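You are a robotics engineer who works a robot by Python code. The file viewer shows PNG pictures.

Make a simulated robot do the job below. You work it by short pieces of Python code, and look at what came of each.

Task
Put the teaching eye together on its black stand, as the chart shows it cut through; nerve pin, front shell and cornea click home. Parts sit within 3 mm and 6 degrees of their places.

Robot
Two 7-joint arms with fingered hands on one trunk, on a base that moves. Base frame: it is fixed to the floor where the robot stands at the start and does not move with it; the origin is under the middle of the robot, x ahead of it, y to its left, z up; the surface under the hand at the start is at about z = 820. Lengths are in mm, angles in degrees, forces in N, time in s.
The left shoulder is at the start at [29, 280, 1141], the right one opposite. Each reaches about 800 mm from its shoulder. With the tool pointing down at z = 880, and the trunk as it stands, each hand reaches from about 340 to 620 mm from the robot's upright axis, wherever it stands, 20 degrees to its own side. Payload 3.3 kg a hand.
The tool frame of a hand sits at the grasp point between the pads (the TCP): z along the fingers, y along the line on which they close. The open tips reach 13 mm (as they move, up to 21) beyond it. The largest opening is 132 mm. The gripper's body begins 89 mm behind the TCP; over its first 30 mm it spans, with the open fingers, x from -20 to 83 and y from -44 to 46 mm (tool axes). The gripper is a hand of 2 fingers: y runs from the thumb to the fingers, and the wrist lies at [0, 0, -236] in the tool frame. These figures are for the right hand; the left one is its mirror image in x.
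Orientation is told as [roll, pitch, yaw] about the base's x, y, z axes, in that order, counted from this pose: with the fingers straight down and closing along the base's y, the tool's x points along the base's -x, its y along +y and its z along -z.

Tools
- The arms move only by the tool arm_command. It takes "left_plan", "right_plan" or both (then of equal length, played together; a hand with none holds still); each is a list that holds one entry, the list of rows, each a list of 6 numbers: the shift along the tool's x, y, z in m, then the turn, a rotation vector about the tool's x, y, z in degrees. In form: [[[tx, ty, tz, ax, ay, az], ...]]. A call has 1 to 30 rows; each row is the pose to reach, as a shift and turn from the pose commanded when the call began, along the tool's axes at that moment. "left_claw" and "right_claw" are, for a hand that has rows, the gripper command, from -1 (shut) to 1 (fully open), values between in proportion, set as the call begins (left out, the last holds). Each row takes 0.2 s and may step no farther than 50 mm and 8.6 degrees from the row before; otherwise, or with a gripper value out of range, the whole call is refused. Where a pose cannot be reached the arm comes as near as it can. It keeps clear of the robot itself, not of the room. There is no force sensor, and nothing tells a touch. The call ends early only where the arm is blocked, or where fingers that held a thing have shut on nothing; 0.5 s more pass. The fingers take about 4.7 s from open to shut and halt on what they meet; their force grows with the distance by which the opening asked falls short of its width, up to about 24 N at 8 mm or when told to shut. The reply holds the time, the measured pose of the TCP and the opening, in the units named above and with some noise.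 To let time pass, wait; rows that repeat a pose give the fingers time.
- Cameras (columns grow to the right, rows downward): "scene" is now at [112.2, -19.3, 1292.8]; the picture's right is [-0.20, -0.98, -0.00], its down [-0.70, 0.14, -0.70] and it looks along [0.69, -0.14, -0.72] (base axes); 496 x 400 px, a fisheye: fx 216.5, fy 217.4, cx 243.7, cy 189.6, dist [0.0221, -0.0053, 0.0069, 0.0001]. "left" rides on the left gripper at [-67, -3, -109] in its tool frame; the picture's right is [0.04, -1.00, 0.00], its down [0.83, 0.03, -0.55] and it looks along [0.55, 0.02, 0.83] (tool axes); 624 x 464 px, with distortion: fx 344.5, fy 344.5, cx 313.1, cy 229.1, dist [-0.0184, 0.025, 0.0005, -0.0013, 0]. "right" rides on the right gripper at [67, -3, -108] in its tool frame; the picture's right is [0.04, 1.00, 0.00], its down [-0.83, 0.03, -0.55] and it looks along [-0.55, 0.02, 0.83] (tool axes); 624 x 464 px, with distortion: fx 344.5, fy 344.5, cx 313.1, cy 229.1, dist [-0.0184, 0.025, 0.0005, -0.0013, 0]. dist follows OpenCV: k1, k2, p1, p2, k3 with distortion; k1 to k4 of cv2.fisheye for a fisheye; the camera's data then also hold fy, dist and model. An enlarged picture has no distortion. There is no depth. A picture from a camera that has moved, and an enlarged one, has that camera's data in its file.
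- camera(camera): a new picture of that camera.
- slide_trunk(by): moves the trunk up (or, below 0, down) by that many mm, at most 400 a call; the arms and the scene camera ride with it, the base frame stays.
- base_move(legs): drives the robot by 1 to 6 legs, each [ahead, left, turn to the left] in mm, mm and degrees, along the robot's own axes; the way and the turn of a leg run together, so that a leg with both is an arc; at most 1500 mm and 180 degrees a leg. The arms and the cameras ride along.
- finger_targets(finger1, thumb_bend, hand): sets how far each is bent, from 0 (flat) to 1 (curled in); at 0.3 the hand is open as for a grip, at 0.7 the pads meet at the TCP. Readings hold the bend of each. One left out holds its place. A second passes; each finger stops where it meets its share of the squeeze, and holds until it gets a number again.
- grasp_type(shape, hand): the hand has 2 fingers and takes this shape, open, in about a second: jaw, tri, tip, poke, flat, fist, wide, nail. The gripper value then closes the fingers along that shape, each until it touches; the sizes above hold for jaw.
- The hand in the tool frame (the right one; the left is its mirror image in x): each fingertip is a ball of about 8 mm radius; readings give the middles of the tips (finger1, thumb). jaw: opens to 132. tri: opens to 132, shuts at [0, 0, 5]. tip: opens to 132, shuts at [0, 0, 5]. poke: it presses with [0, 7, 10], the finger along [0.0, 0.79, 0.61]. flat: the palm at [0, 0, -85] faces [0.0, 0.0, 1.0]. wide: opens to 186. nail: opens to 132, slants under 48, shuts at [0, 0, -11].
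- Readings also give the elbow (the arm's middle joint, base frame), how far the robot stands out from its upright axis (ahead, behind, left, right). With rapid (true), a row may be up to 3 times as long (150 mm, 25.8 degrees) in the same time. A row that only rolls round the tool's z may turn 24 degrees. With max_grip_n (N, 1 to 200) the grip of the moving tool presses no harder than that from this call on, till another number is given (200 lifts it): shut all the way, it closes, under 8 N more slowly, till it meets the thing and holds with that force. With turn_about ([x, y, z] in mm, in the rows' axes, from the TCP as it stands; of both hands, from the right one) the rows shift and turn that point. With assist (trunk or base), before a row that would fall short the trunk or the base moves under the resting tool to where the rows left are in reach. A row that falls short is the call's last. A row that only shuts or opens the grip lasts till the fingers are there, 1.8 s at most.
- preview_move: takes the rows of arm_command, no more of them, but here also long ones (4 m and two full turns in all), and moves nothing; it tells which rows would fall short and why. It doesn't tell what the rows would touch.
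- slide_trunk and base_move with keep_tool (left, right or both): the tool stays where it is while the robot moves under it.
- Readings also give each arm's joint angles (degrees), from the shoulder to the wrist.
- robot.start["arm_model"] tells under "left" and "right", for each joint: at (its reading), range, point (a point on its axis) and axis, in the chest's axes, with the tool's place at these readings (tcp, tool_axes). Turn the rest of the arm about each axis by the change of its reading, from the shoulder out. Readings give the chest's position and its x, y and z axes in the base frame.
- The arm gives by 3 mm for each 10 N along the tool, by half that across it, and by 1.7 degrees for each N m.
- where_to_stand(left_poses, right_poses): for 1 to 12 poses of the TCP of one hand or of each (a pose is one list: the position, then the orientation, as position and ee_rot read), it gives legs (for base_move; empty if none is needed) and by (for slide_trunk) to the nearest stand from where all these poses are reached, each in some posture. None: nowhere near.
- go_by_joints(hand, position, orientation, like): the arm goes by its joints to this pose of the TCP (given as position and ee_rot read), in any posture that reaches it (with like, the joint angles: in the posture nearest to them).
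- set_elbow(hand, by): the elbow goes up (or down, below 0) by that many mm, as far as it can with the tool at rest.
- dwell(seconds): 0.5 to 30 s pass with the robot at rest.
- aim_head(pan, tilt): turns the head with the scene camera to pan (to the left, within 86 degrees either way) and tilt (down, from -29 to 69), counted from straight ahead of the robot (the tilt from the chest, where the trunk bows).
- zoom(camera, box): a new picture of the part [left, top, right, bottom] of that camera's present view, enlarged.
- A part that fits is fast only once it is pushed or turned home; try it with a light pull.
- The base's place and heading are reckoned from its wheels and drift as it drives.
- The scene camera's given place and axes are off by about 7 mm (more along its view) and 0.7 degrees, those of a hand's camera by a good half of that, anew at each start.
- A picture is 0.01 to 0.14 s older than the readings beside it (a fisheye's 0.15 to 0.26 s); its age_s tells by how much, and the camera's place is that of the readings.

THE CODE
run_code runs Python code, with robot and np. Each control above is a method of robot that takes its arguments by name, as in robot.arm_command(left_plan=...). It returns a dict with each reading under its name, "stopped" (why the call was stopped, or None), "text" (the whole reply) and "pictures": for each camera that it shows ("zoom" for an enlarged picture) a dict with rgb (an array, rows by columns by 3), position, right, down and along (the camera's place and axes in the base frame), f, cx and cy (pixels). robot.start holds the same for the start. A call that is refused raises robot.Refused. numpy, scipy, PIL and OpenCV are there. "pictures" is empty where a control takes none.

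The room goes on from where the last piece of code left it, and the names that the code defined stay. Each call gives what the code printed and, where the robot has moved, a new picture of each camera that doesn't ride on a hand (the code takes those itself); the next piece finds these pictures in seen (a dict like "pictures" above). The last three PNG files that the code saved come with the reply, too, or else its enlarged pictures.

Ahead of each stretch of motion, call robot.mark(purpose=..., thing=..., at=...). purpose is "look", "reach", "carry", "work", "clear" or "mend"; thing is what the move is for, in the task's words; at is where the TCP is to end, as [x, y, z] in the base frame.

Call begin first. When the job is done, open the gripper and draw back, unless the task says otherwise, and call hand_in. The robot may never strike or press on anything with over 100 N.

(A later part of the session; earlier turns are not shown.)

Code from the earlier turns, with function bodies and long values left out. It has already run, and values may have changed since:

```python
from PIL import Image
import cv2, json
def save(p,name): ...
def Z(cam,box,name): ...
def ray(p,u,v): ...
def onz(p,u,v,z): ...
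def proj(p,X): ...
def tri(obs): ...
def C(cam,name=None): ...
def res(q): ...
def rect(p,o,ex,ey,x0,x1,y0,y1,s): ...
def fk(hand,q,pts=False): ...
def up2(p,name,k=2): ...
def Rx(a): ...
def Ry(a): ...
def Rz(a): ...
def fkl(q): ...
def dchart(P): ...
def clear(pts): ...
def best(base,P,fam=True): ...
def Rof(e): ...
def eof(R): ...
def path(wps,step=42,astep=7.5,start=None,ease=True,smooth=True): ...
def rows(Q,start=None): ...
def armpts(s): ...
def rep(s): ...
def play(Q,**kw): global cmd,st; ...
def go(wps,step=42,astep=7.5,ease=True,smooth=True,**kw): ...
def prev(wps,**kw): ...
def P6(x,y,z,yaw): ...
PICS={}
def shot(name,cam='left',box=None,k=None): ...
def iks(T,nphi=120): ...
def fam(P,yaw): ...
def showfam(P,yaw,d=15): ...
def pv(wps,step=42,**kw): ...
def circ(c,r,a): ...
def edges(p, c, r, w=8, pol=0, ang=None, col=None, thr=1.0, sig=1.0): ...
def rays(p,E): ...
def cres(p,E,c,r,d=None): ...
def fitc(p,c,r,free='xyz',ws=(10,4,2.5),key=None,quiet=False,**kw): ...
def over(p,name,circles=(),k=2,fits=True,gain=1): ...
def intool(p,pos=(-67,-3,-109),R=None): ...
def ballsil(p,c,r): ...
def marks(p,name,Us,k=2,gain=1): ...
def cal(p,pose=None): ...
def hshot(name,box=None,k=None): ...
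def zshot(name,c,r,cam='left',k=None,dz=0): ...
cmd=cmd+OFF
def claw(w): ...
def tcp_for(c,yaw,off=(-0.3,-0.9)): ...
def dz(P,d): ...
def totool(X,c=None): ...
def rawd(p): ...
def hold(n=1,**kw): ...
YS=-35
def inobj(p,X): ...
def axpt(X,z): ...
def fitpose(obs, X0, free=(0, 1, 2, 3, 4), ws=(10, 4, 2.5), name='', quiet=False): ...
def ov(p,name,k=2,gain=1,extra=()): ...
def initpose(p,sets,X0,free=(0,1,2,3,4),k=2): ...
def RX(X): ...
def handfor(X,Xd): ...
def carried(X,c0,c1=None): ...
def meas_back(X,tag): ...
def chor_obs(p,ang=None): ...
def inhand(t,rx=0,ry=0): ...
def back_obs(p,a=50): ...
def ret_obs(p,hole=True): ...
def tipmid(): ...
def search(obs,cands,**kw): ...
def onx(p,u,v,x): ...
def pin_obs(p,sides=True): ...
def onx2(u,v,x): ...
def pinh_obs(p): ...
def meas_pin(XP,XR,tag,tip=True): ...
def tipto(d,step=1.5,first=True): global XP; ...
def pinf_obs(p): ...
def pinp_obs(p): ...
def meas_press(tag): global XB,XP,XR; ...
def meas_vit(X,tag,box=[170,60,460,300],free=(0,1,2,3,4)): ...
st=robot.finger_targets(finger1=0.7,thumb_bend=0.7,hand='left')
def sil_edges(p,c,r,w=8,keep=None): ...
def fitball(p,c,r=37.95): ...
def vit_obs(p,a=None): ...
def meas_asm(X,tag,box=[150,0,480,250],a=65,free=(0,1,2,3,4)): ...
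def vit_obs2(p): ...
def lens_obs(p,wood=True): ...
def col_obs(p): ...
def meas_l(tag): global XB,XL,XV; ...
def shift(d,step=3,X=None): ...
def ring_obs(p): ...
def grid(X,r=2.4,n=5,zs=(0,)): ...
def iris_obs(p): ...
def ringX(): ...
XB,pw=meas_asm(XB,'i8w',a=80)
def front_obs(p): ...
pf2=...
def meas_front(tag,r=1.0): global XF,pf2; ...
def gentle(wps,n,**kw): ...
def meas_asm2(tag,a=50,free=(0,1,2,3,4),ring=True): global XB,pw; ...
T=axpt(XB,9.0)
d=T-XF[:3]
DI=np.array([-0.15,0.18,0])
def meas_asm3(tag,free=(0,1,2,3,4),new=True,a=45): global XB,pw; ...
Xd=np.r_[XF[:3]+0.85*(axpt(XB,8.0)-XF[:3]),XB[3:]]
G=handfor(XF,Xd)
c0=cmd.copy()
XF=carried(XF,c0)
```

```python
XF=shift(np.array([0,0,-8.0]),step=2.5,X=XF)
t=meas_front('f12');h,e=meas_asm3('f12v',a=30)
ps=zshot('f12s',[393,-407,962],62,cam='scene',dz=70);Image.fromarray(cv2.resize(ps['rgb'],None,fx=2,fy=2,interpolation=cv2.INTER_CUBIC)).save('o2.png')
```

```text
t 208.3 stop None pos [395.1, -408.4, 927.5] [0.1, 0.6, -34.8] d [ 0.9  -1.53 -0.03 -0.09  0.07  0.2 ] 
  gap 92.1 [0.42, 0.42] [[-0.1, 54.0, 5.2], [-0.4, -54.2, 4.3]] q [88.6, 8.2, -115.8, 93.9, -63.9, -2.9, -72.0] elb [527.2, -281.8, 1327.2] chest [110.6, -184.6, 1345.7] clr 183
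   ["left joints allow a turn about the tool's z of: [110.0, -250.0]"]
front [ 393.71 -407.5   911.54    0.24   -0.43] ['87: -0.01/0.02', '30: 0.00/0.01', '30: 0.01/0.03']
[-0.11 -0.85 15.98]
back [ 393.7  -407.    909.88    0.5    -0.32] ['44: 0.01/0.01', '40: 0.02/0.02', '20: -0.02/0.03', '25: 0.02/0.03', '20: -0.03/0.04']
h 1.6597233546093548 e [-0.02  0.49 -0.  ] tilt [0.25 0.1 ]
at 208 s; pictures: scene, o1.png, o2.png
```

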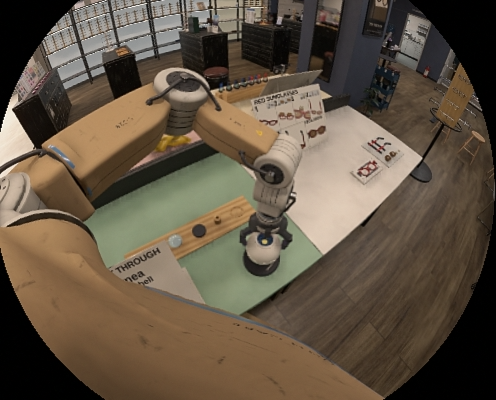

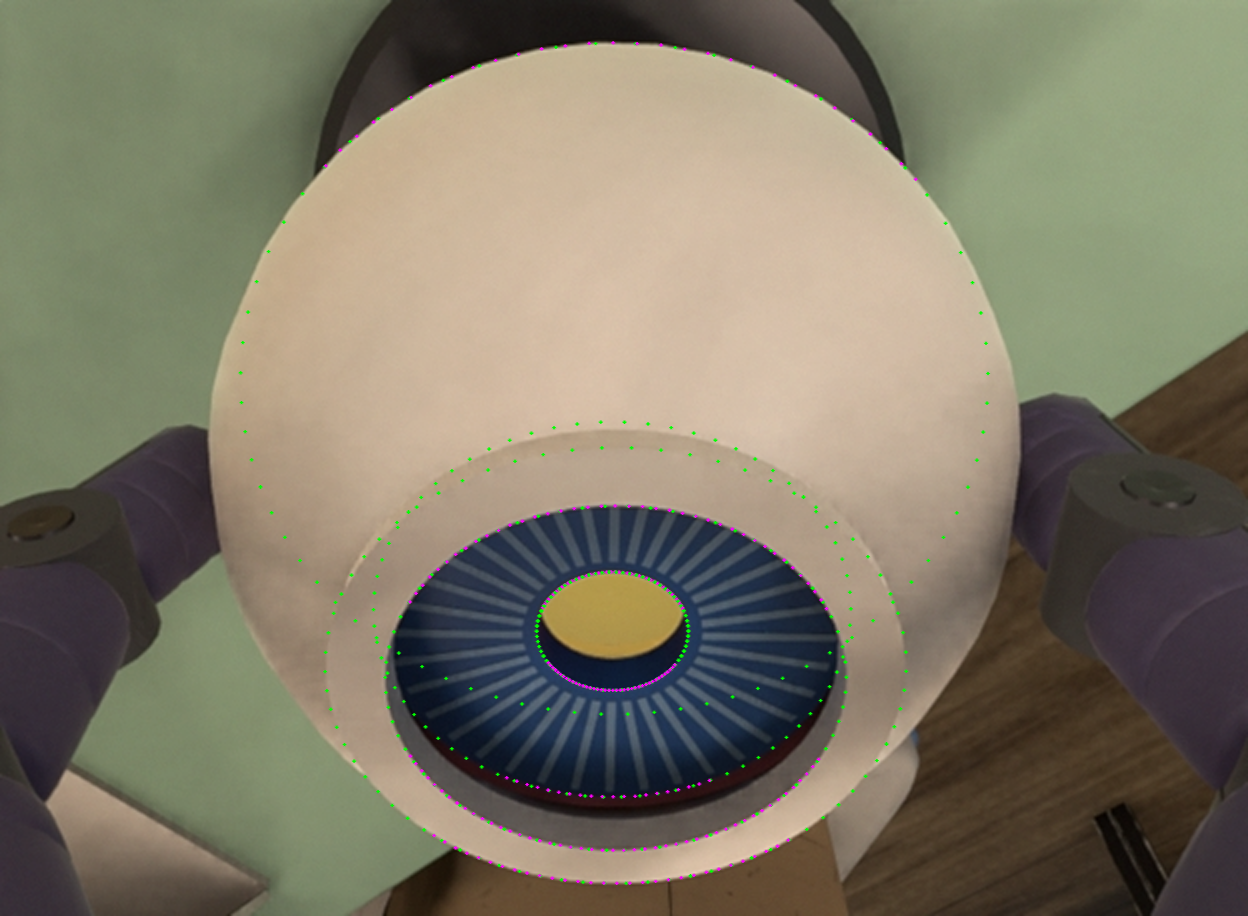

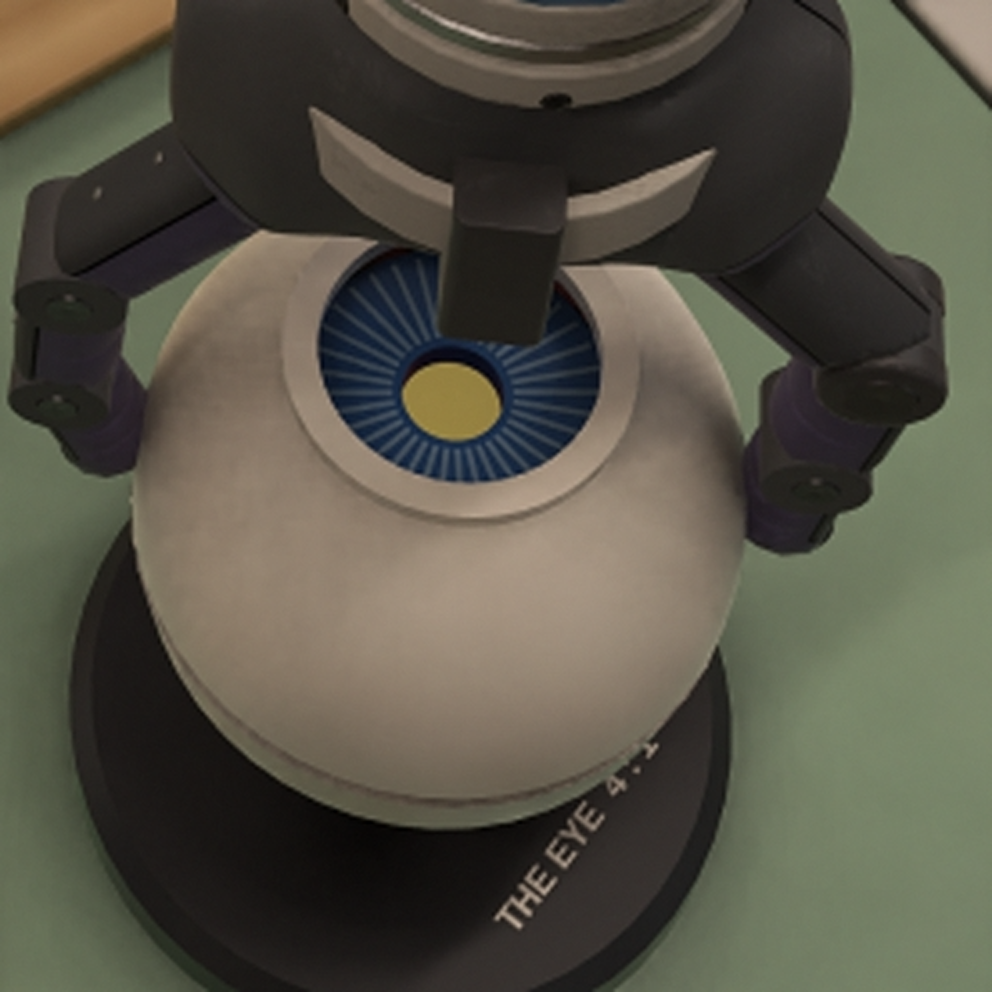

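```python
robot.mark(purpose='work',thing='front shell',at=[float(cmd[0]),float(cmd[1]),float(cmd[2]-3.5)])
def fcheck(tag):
    t=meas_front(tag);h,e=meas_asm3(tag+'v',a=22)
    ps=zshot(tag+'s',[393,-407,962],62,cam='scene',dz=70);Image.fromarray(cv2.resize(ps['rgb'],None,fx=2,fy=2,interpolation=cv2.INTER_CUBIC)).save('o2.png')
    return t,h,e
XF=shift(np.array([0,0.3,-3.5]),step=1.5,X=XF);XB[2]-=1.5
fcheck('f13')
```

```text
t 209.2 stop None pos [395.2, -407.4, 928.2] [0.1, 0.5, -34.8] d [ 1.   -0.83  4.17 -0.09 -0.03  0.2 ] 
  gap 92.0 [0.42, 0.42] [[-0.1, 54.0, 5.2], [-0.4, -54.2, 4.3]] q [88.3, 8.2, -115.9, 93.9, -63.7, -3.2, -72.0] elb [525.4, -282.6, 1322.5] chest [110.4, -184.5, 1345.7] clr 182
   ["left joints allow a turn about the tool's z of: [110.0, -250.0]"]
front [ 393.8  -407.28  908.68    0.29   -0.41] ['87: -0.02/0.02', '30: 0.01/0.02', '30: 0.01/0.02']
[-0.22 -0.86 15.35]
back [ 393.91 -407.25  908.07    0.57   -0.29] ['44: 0.01/0.01', '40: 0.01/0.01', '15: -0.03/0.03', '26: 0.02/0.03', '20: -0.02/0.03']
h 0.6012488682958974 e [ 0.11  0.03 -0.  ] tilt [0.28 0.13]
at 209 s; pictures: scene, o1.png, o2.png
```

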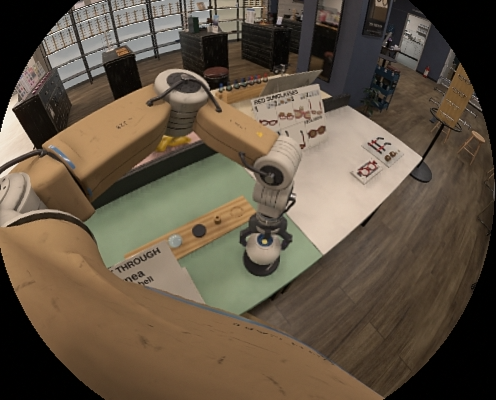

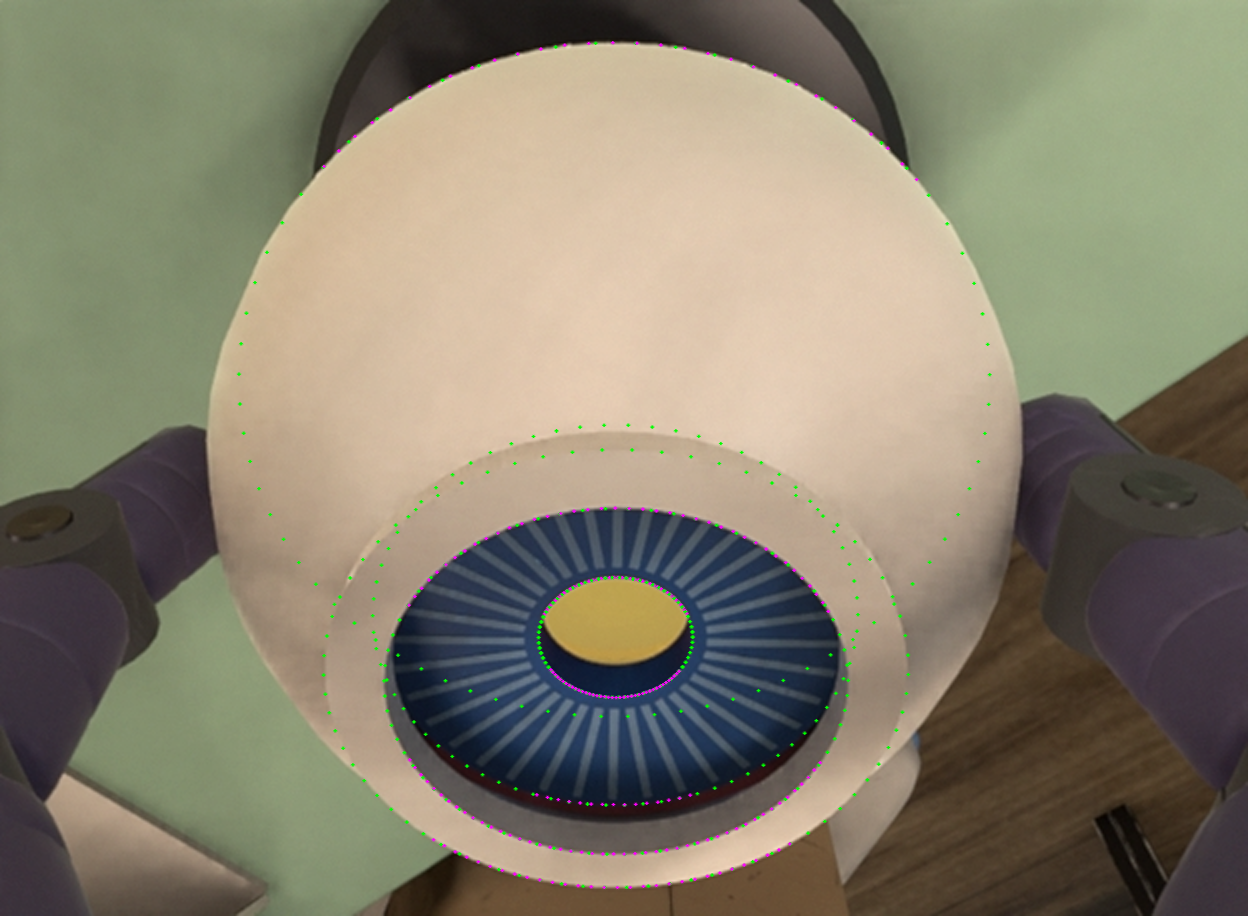

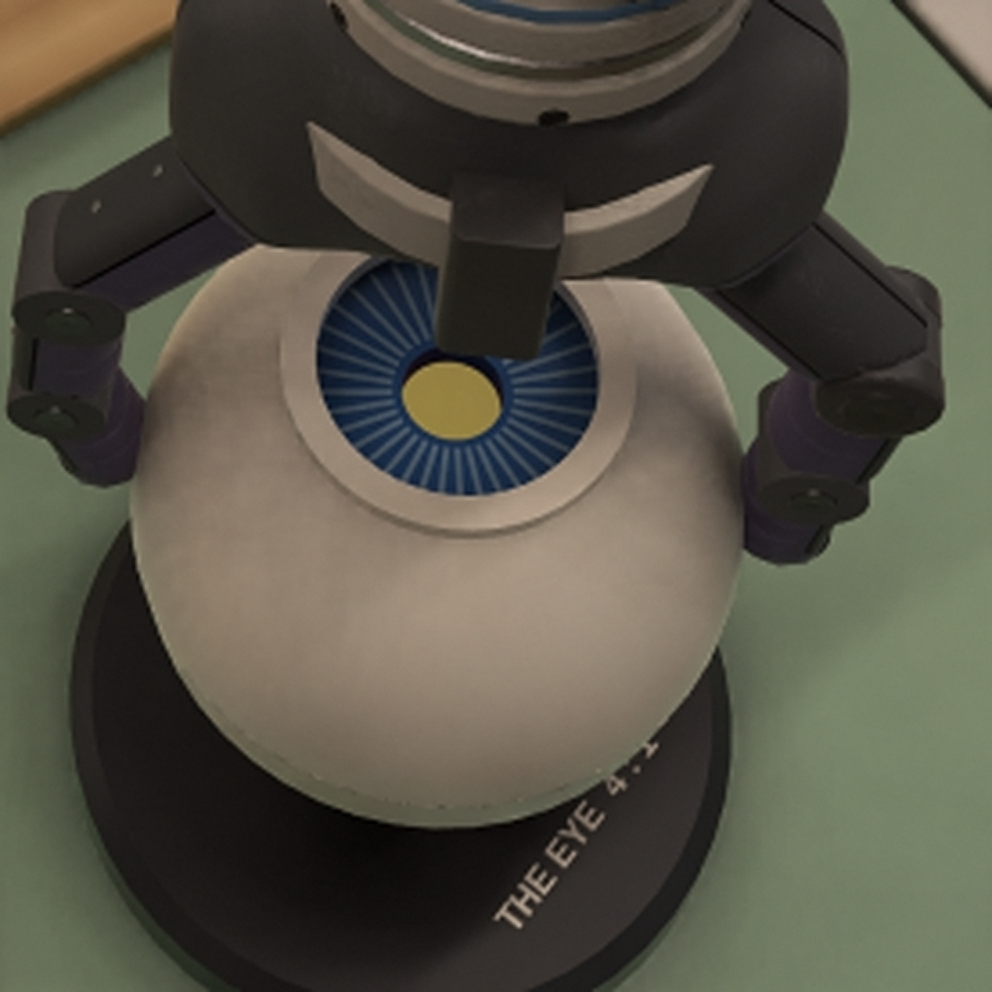

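```python
XF=shift(np.array([0,0,-2.2]),step=1.2,X=XF);XB[2]-=1.2;XF[2]+=0.7
fcheck('f14')
```

```text
t 210.1 stop None pos [396.0, -408.4, 925.0] [0.0, 0.6, -34.9] d [ 1.8  -1.83  3.17 -0.19  0.07  0.1 ] 
  gap 91.6 [0.42, 0.42] [[0.3, 55.3, 5.0], [0.4, -54.8, 3.5]] q [88.1, 8.3, -116.0, 93.4, -63.5, -3.1, -72.5] elb [528.9, -282.1, 1323.8] chest [109.5, -183.0, 1344.3] clr 181
   ["left joints allow a turn about the tool's z of: [110.0, -250.0]"]
front [ 393.61 -407.01  907.88    0.31   -0.48] ['87: -0.01/0.02', '30: 0.02/0.02', '30: 0.01/0.03']
[ 0.1  -0.74 13.95]
back [ 393.73 -406.99  907.28    0.58   -0.36] ['44: 0.01/0.01', '40: 0.02/0.02', '15: -0.02/0.02', '26: 0.02/0.04', '20: -0.04/0.04']
h 0.6051009110664154 e [ 0.12  0.02 -0.  ] tilt [0.26 0.12]
at 210 s; pictures: scene, o1.png, o2.png
```

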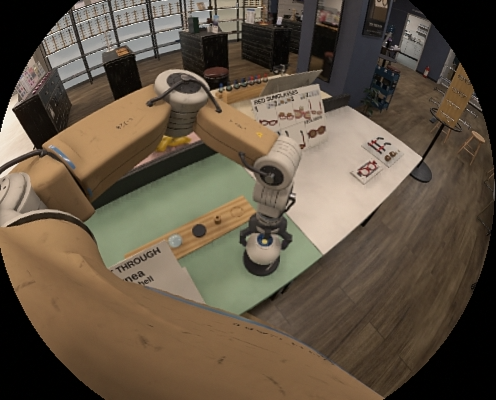

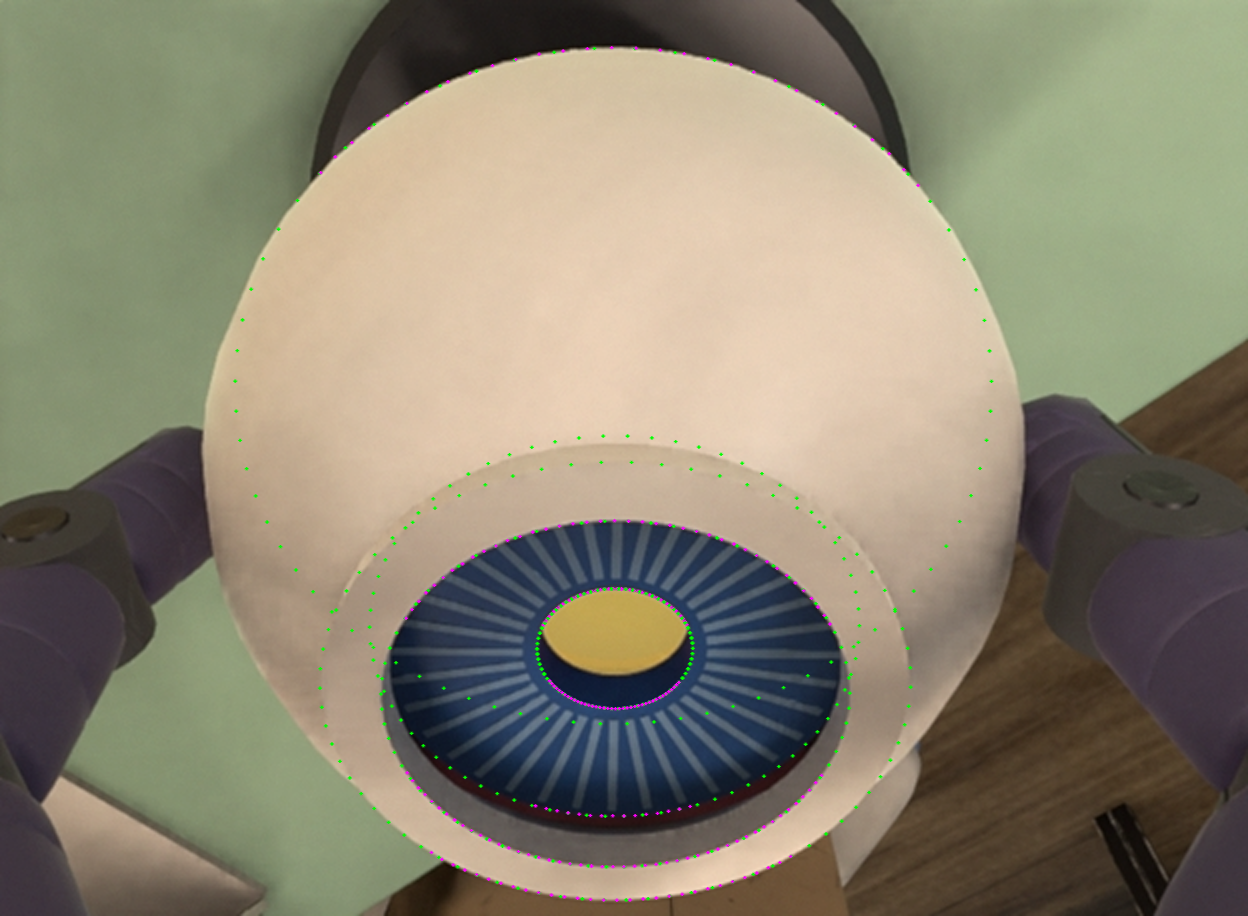

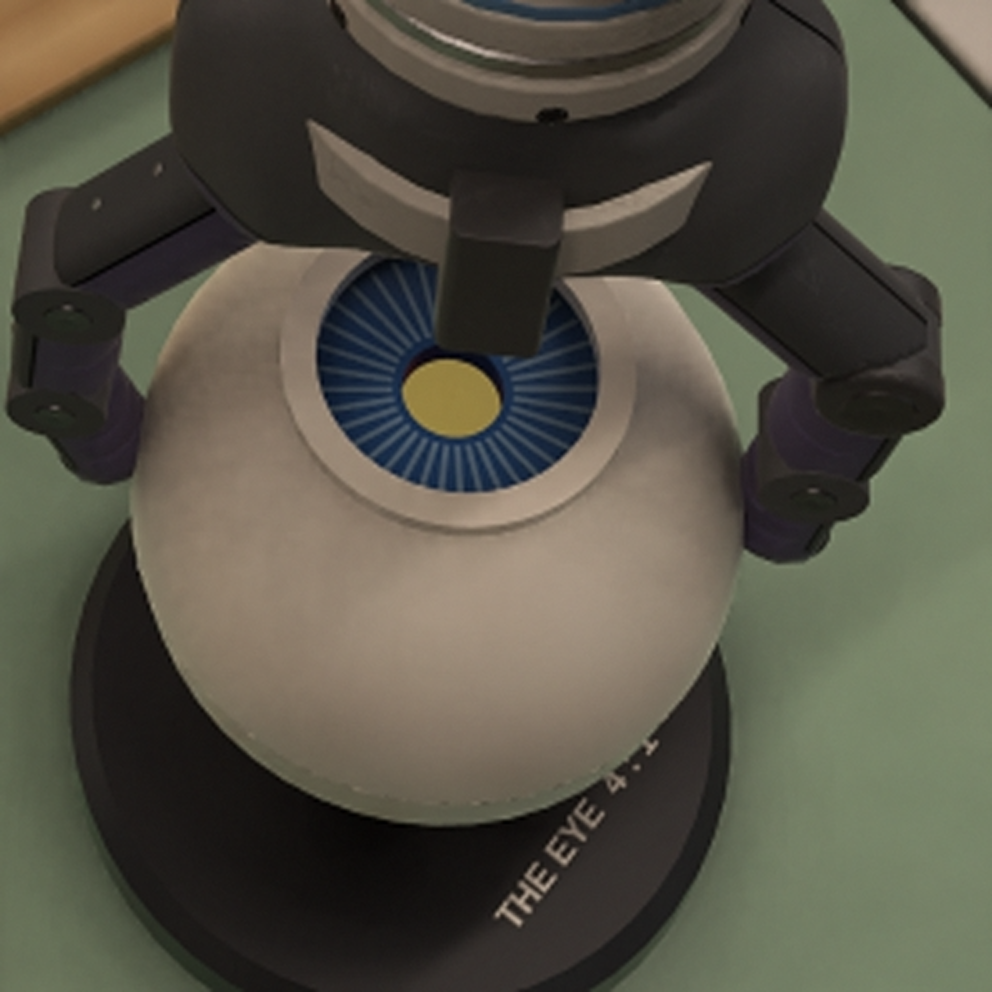

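```python
go([dz(cmd,6.8)],step=2);XB[2]+=5;XF[2]+=5
fcheck('f15')
```

```text
t 211.4 stop None pos [394.9, -407.0, 928.5] [0.0, 0.6, -34.8] d [ 0.7  -0.43 -0.13 -0.19  0.07  0.2 ] 
  gap 92.1 [0.42, 0.42] [[0.7, 54.4, 4.8], [-0.1, -54.1, 5.1]] q [88.4, 8.3, -115.8, 94.1, -63.9, -3.1, -71.8] elb [529.5, -283.8, 1324.6] chest [110.0, -184.1, 1345.5] clr 181
   ["left joints allow a turn about the tool's z of: [110.0, -250.0]"]
front [ 393.67 -407.27  912.52   -0.04   -0.73] ['87: -0.01/0.02', '30: 0.01/0.02', '30: 0.00/0.02']
[-0.11 -0.93 16.1 ]
back [ 393.7  -407.21  911.85    0.24   -0.55] ['44: 0.01/0.01', '40: 0.01/0.01', '15: -0.04/0.05', '27: 0.02/0.03', '20: -0.05/0.05']
h 0.6714526751976564 e [ 0.03  0.05 -0.  ] tilt [0.28 0.18]
at 211 s; pictures: scene, o1.png, o2.png
```

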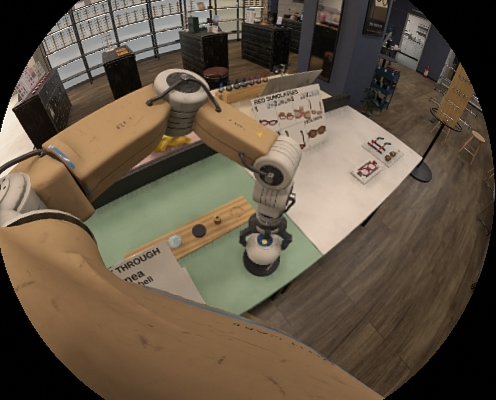

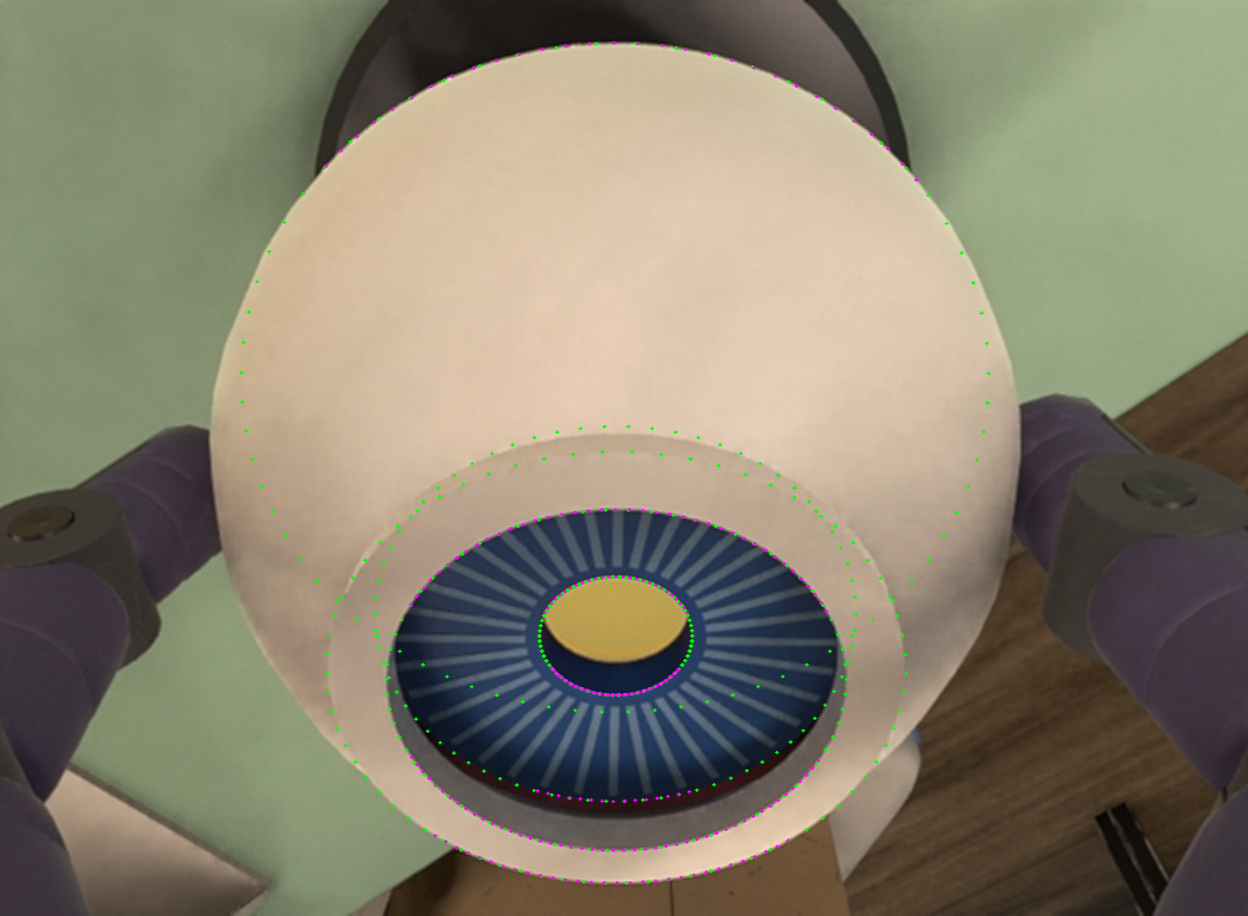

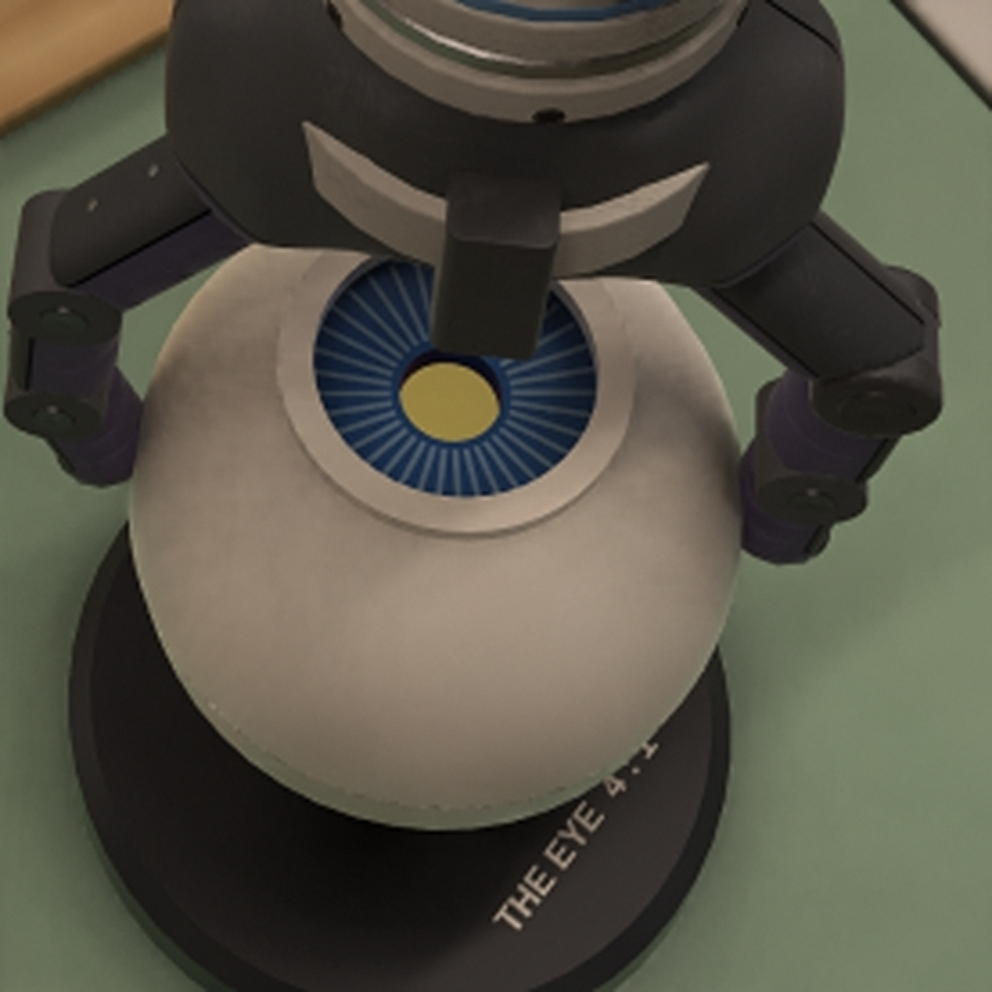

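```python
go([dz(cmd,1.3)],step=2);XB[2]+=1.1;XF[2]+=1.1
fcheck('f16')
for k in ['f13s','f15s','f16s']:
    p=PICS[k]
    print(k,p['position'],p['along'])
M=Image.new('RGB',(1488,496))
for i,k in enumerate(['f13s','f15s','f16s']):M.paste(Image.fromarray(PICS[k]['rgb']),(i*496,0))
M.save('o3.png')
```

```text
t 211.8 stop None pos [396.1, -407.4, 928.0] [0.0, 0.5, -34.9] d [ 1.9  -0.83 -1.93 -0.19 -0.03  0.1 ] 
  gap 92.2 [0.42, 0.42] [[0.7, 54.4, 4.8], [-0.1, -54.1, 5.1]] q [88.5, 8.4, -115.8, 94.3, -63.9, -3.1, -71.9] elb [526.4, -279.7, 1324.9] chest [110.1, -184.2, 1345.6] clr 181
   ["left joints allow a turn about the tool's z of: [110.0, -250.0]"]
front [ 393.69 -407.22  913.57   -0.13   -0.75] ['87: -0.01/0.02', '30: 0.02/0.02', '30: 0.01/0.02']
[-0.1  -0.88 16.36]
back [ 393.46 -407.2   912.74    0.     -0.32] ['44: 0.02/0.02', '40: 0.03/0.03', '15: -0.04/0.04', '26: 0.03/0.04', '20: -0.05/0.05']
h 0.821467458713073 e [-0.23  0.03 -0.  ] tilt [0.13 0.43]
f13s [ 188.8 -231.  1491. ] [ 0.57 -0.3  -0.77]
f15s [ 189.3 -231.5 1490.8] [ 0.57 -0.3  -0.77]
f16s [ 189.4 -231.5 1490.8] [ 0.57 -0.3  -0.77]
at 212 s; pictures: scene, o1.png, o2.png, o3.png
```

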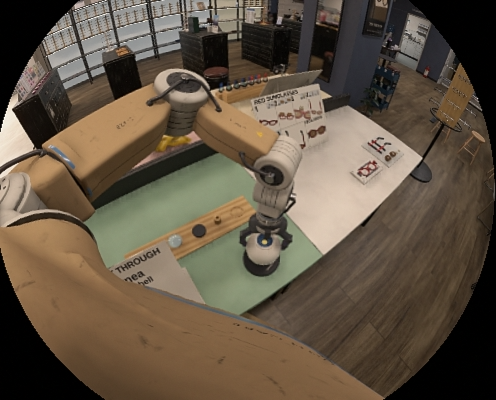

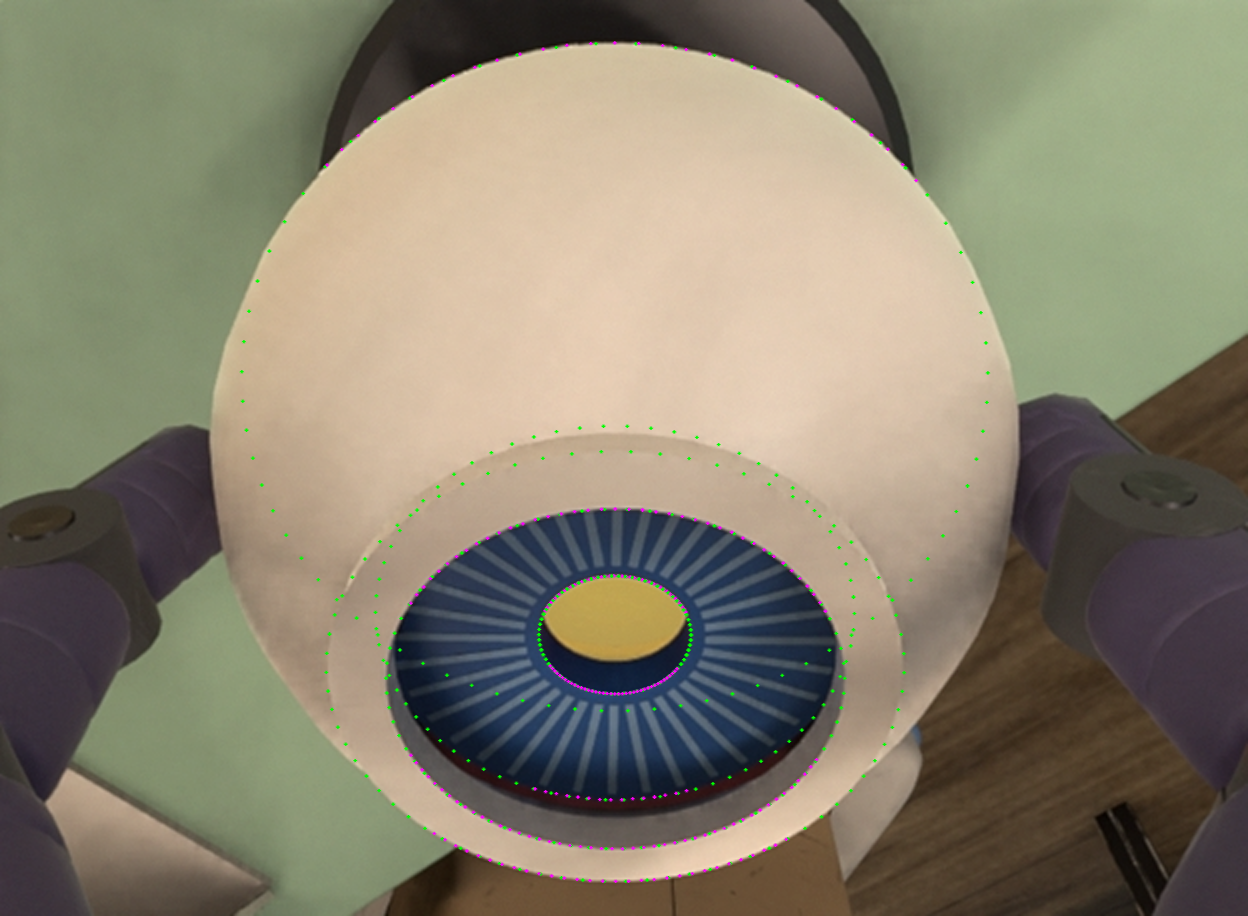

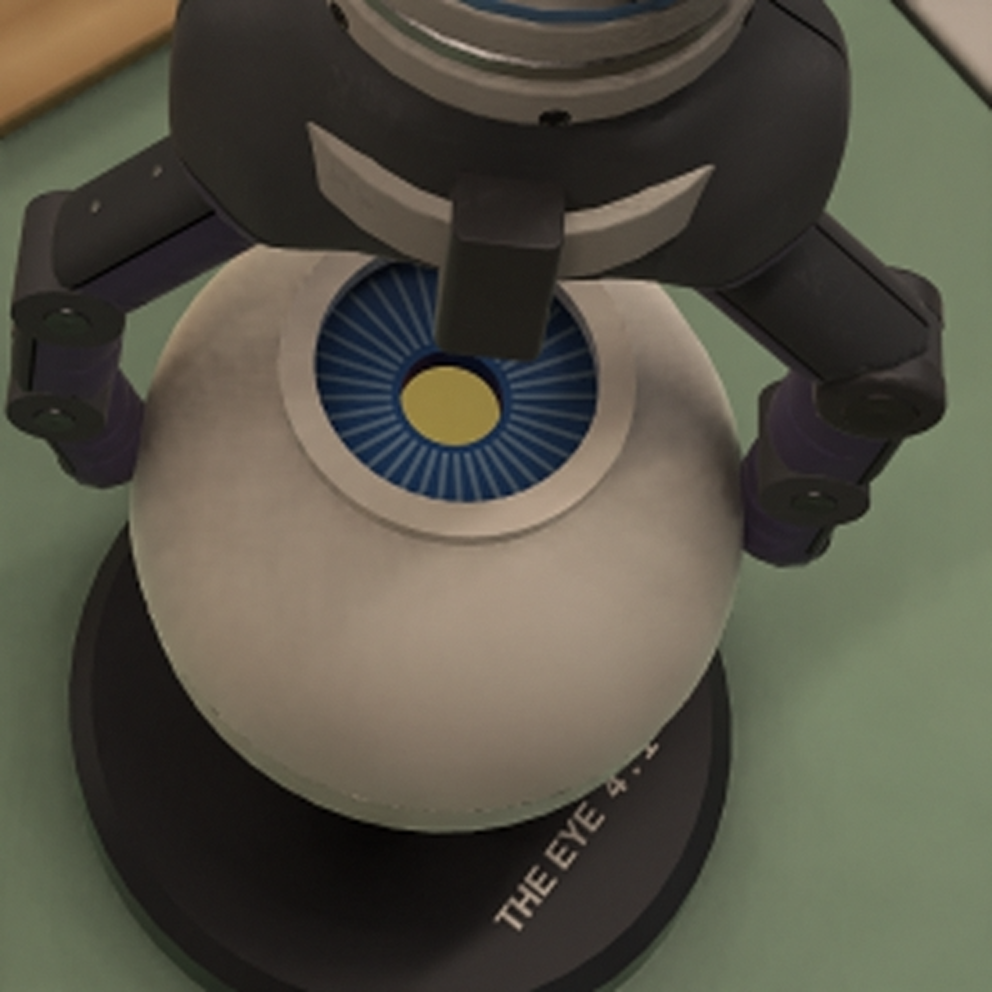

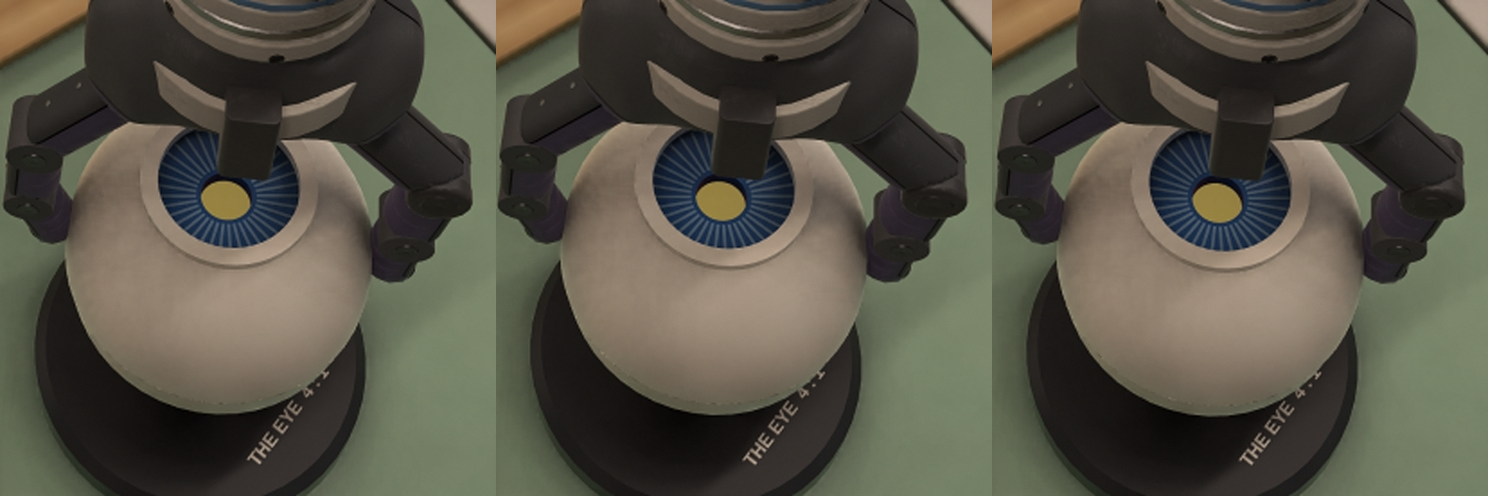

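```python
robot.mark(purpose='clear',thing='front shell',at=[394.,-406.,984.])
go([dz(cmd,-1.6)],left_claw=claw(108),max_grip_n=8,step=2)
if st['left_finger_gap']<102: hold(1,left_claw=claw(108))
go([P6(394,-406.3,984,YS)],step=22)
XB=np.array([393.6,-407.2,910.8,0.55,-0.35]);XF=XB+[0,0,.6,0,0]
pf2=zshot('f17',axpt(XB,51),56,dz=51)
XF=search(front_obs(pf2),grid(XF,r=2,n=5,zs=(-.7,0,.7)),name='front',ws=(5,3,2.5))
XB[:2]=XF[:2]
h,e=meas_asm3('f17v',a=22)
```

```text
t 212.5 stop None pos [394.9, -408.0, 929.2] [0.0, 0.5, -34.9] d [ 0.7  -1.43  0.87 -0.19 -0.03  0.1 ] 
  gap 96.1 [0.4, 0.42] [[-0.2, 57.5, 4.7], [0.0, -58.0, 3.7]] q [88.6, 8.4, -115.7, 94.1, -63.9, -3.0, -72.0] elb [528.1, -283.6, 1325.5] chest [109.7, -183.8, 1345.7] clr 182
   ["left joints allow a turn about the tool's z of: [110.0, -250.0]"]
t 212.8 stop None pos [396.0, -406.7, 929.1] [0.1, 0.6, -34.7] d [ 1.8  -0.13  0.77 -0.09  0.07  0.3 ] 
  gap 105.3 [0.37, 0.39] [[0.1, 62.3, 5.1], [-0.2, -62.5, 4.1]] q [88.6, 8.4, -115.7, 94.3, -64.0, -3.1, -71.9] elb [528.3, -280.9, 1325.5] chest [109.8, -183.9, 1345.6] clr 181
   ["left joints allow a turn about the tool's z of: [110.0, -250.0]"]
t 214.0 stop None pos [394.8, -406.0, 985.5] [0.0, 0.0, -34.8] d [0.8 0.3 1.5 0.  0.  0.2] 
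  gap 105.3 [0.37, 0.39] [[0.1, 62.3, 5.1], [-0.2, -62.5, 4.1]] q [95.5, 10.3, -111.0, 101.3, -69.3, 1.1, -67.0] elb [535.8, -276.4, 1363.2] chest [109.8, -183.9, 1345.6] clr 186
   ["left joints allow a turn about the tool's z of: [110.0, -240.0]"]
front [ 393.54 -407.16  910.31    0.11   -0.36] ['87: 0.00/0.01', '18: -0.02/0.03', '30: 0.00/0.02']
back [ 392.49 -407.68  910.5     0.54   -0.55] ['8: 0.20/0.20', '26: 0.06/0.12', '1: 0.02/0.02', '31: 0.04/0.04', '20: -0.10/0.10']
h -0.18823203752560858 e [-1.05 -0.52  0.  ] tilt [ 0.43 -0.19]
at 214 s; pictures: scene, o2.png, o1.png
```

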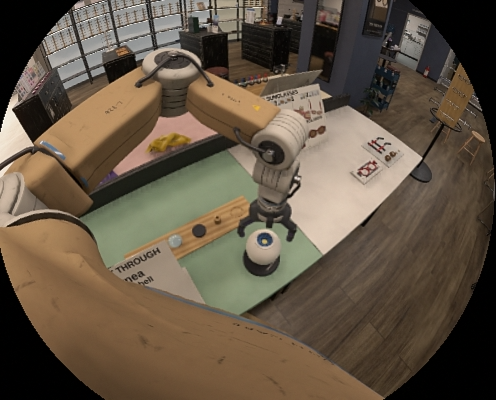

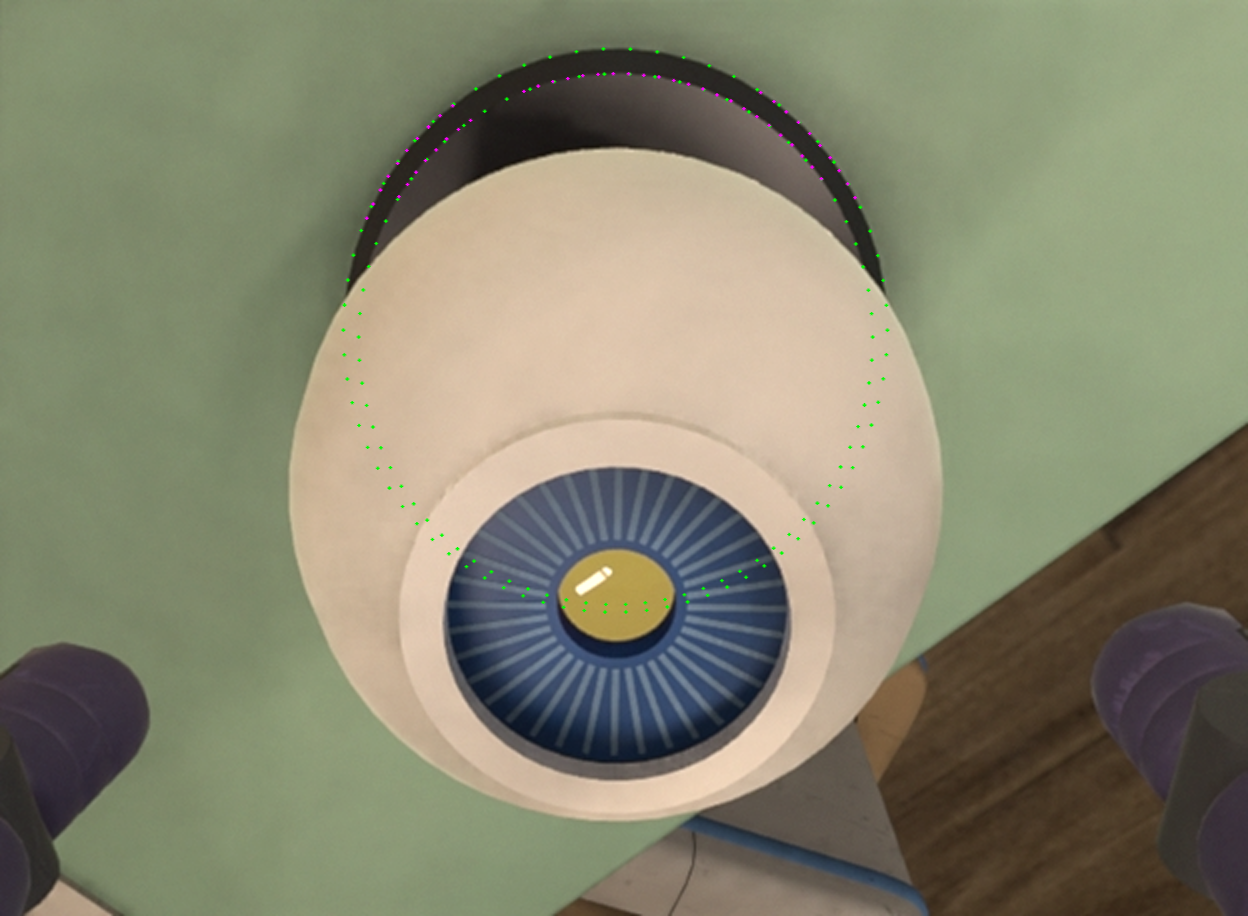

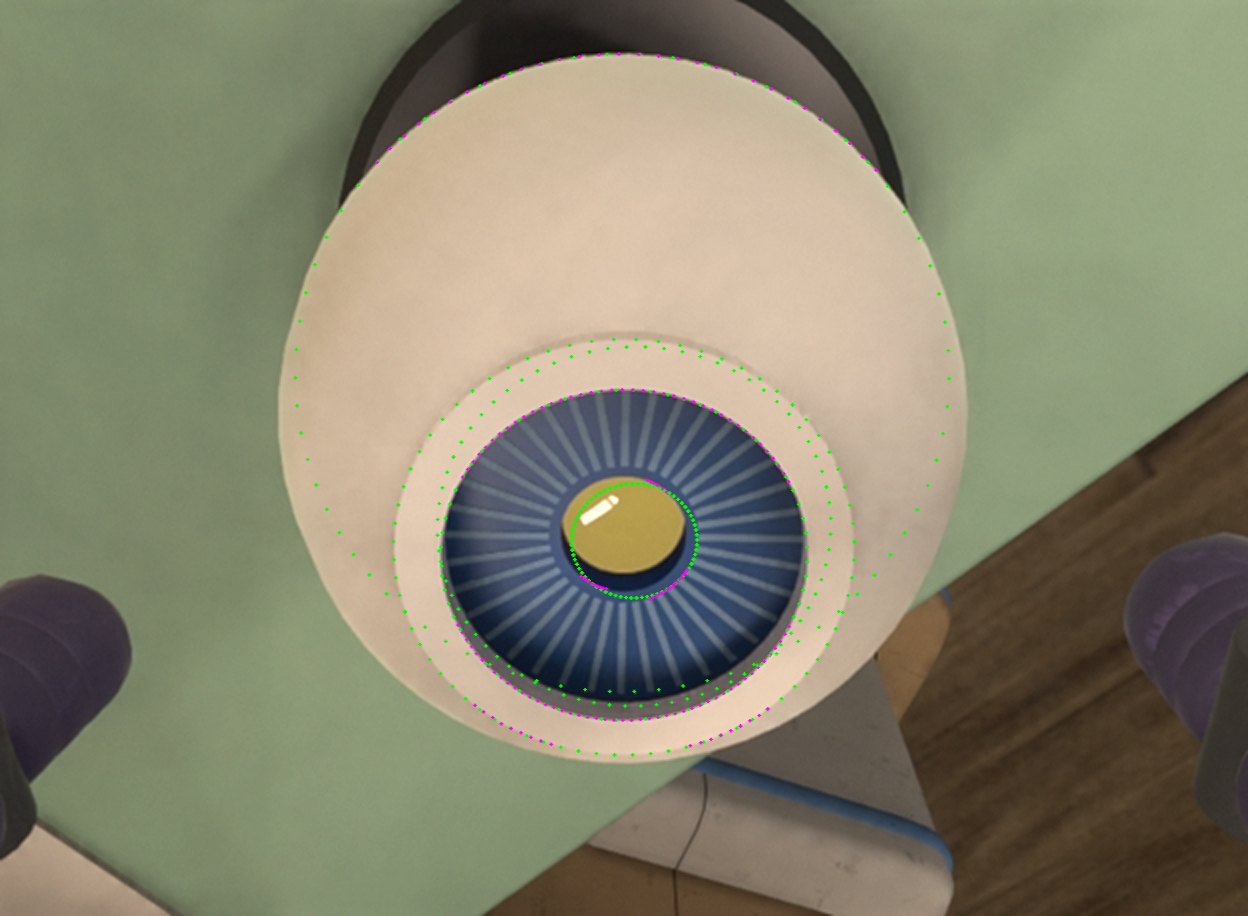

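```python
XB=XF-[0,0,.6,0,0]
h,e=meas_asm3('',new=False,a=0)
ps=zshot('k0s',[570,-178,862],40,cam='scene',dz=30);Image.fromarray(cv2.resize(ps['rgb'],None,fx=2,fy=2,interpolation=cv2.INTER_CUBIC)).save('o2.png')
YC=-20
G=tcp_for([571,-178,884],YC,off=(0.2,-1.0))
wps=[P6(450,-385,987,-33),P6(552,-290,950,-26),P6(572,-200,905,-21),G]
print(pv(wps+[dz(G,-34)]))
```

```text
back [ 393.39 -407.22  909.91    0.23    0.08] ['44: 0.00/0.01', '40: 0.00/0.01', '31: 0.03/0.04', '20: -0.05/0.05']
h 0.39368959817500127 e [-0.15 -0.06 -0.  ] tilt [0.12 0.44]
ok
at 214 s; pictures: scene, o1.png, o2.png
```

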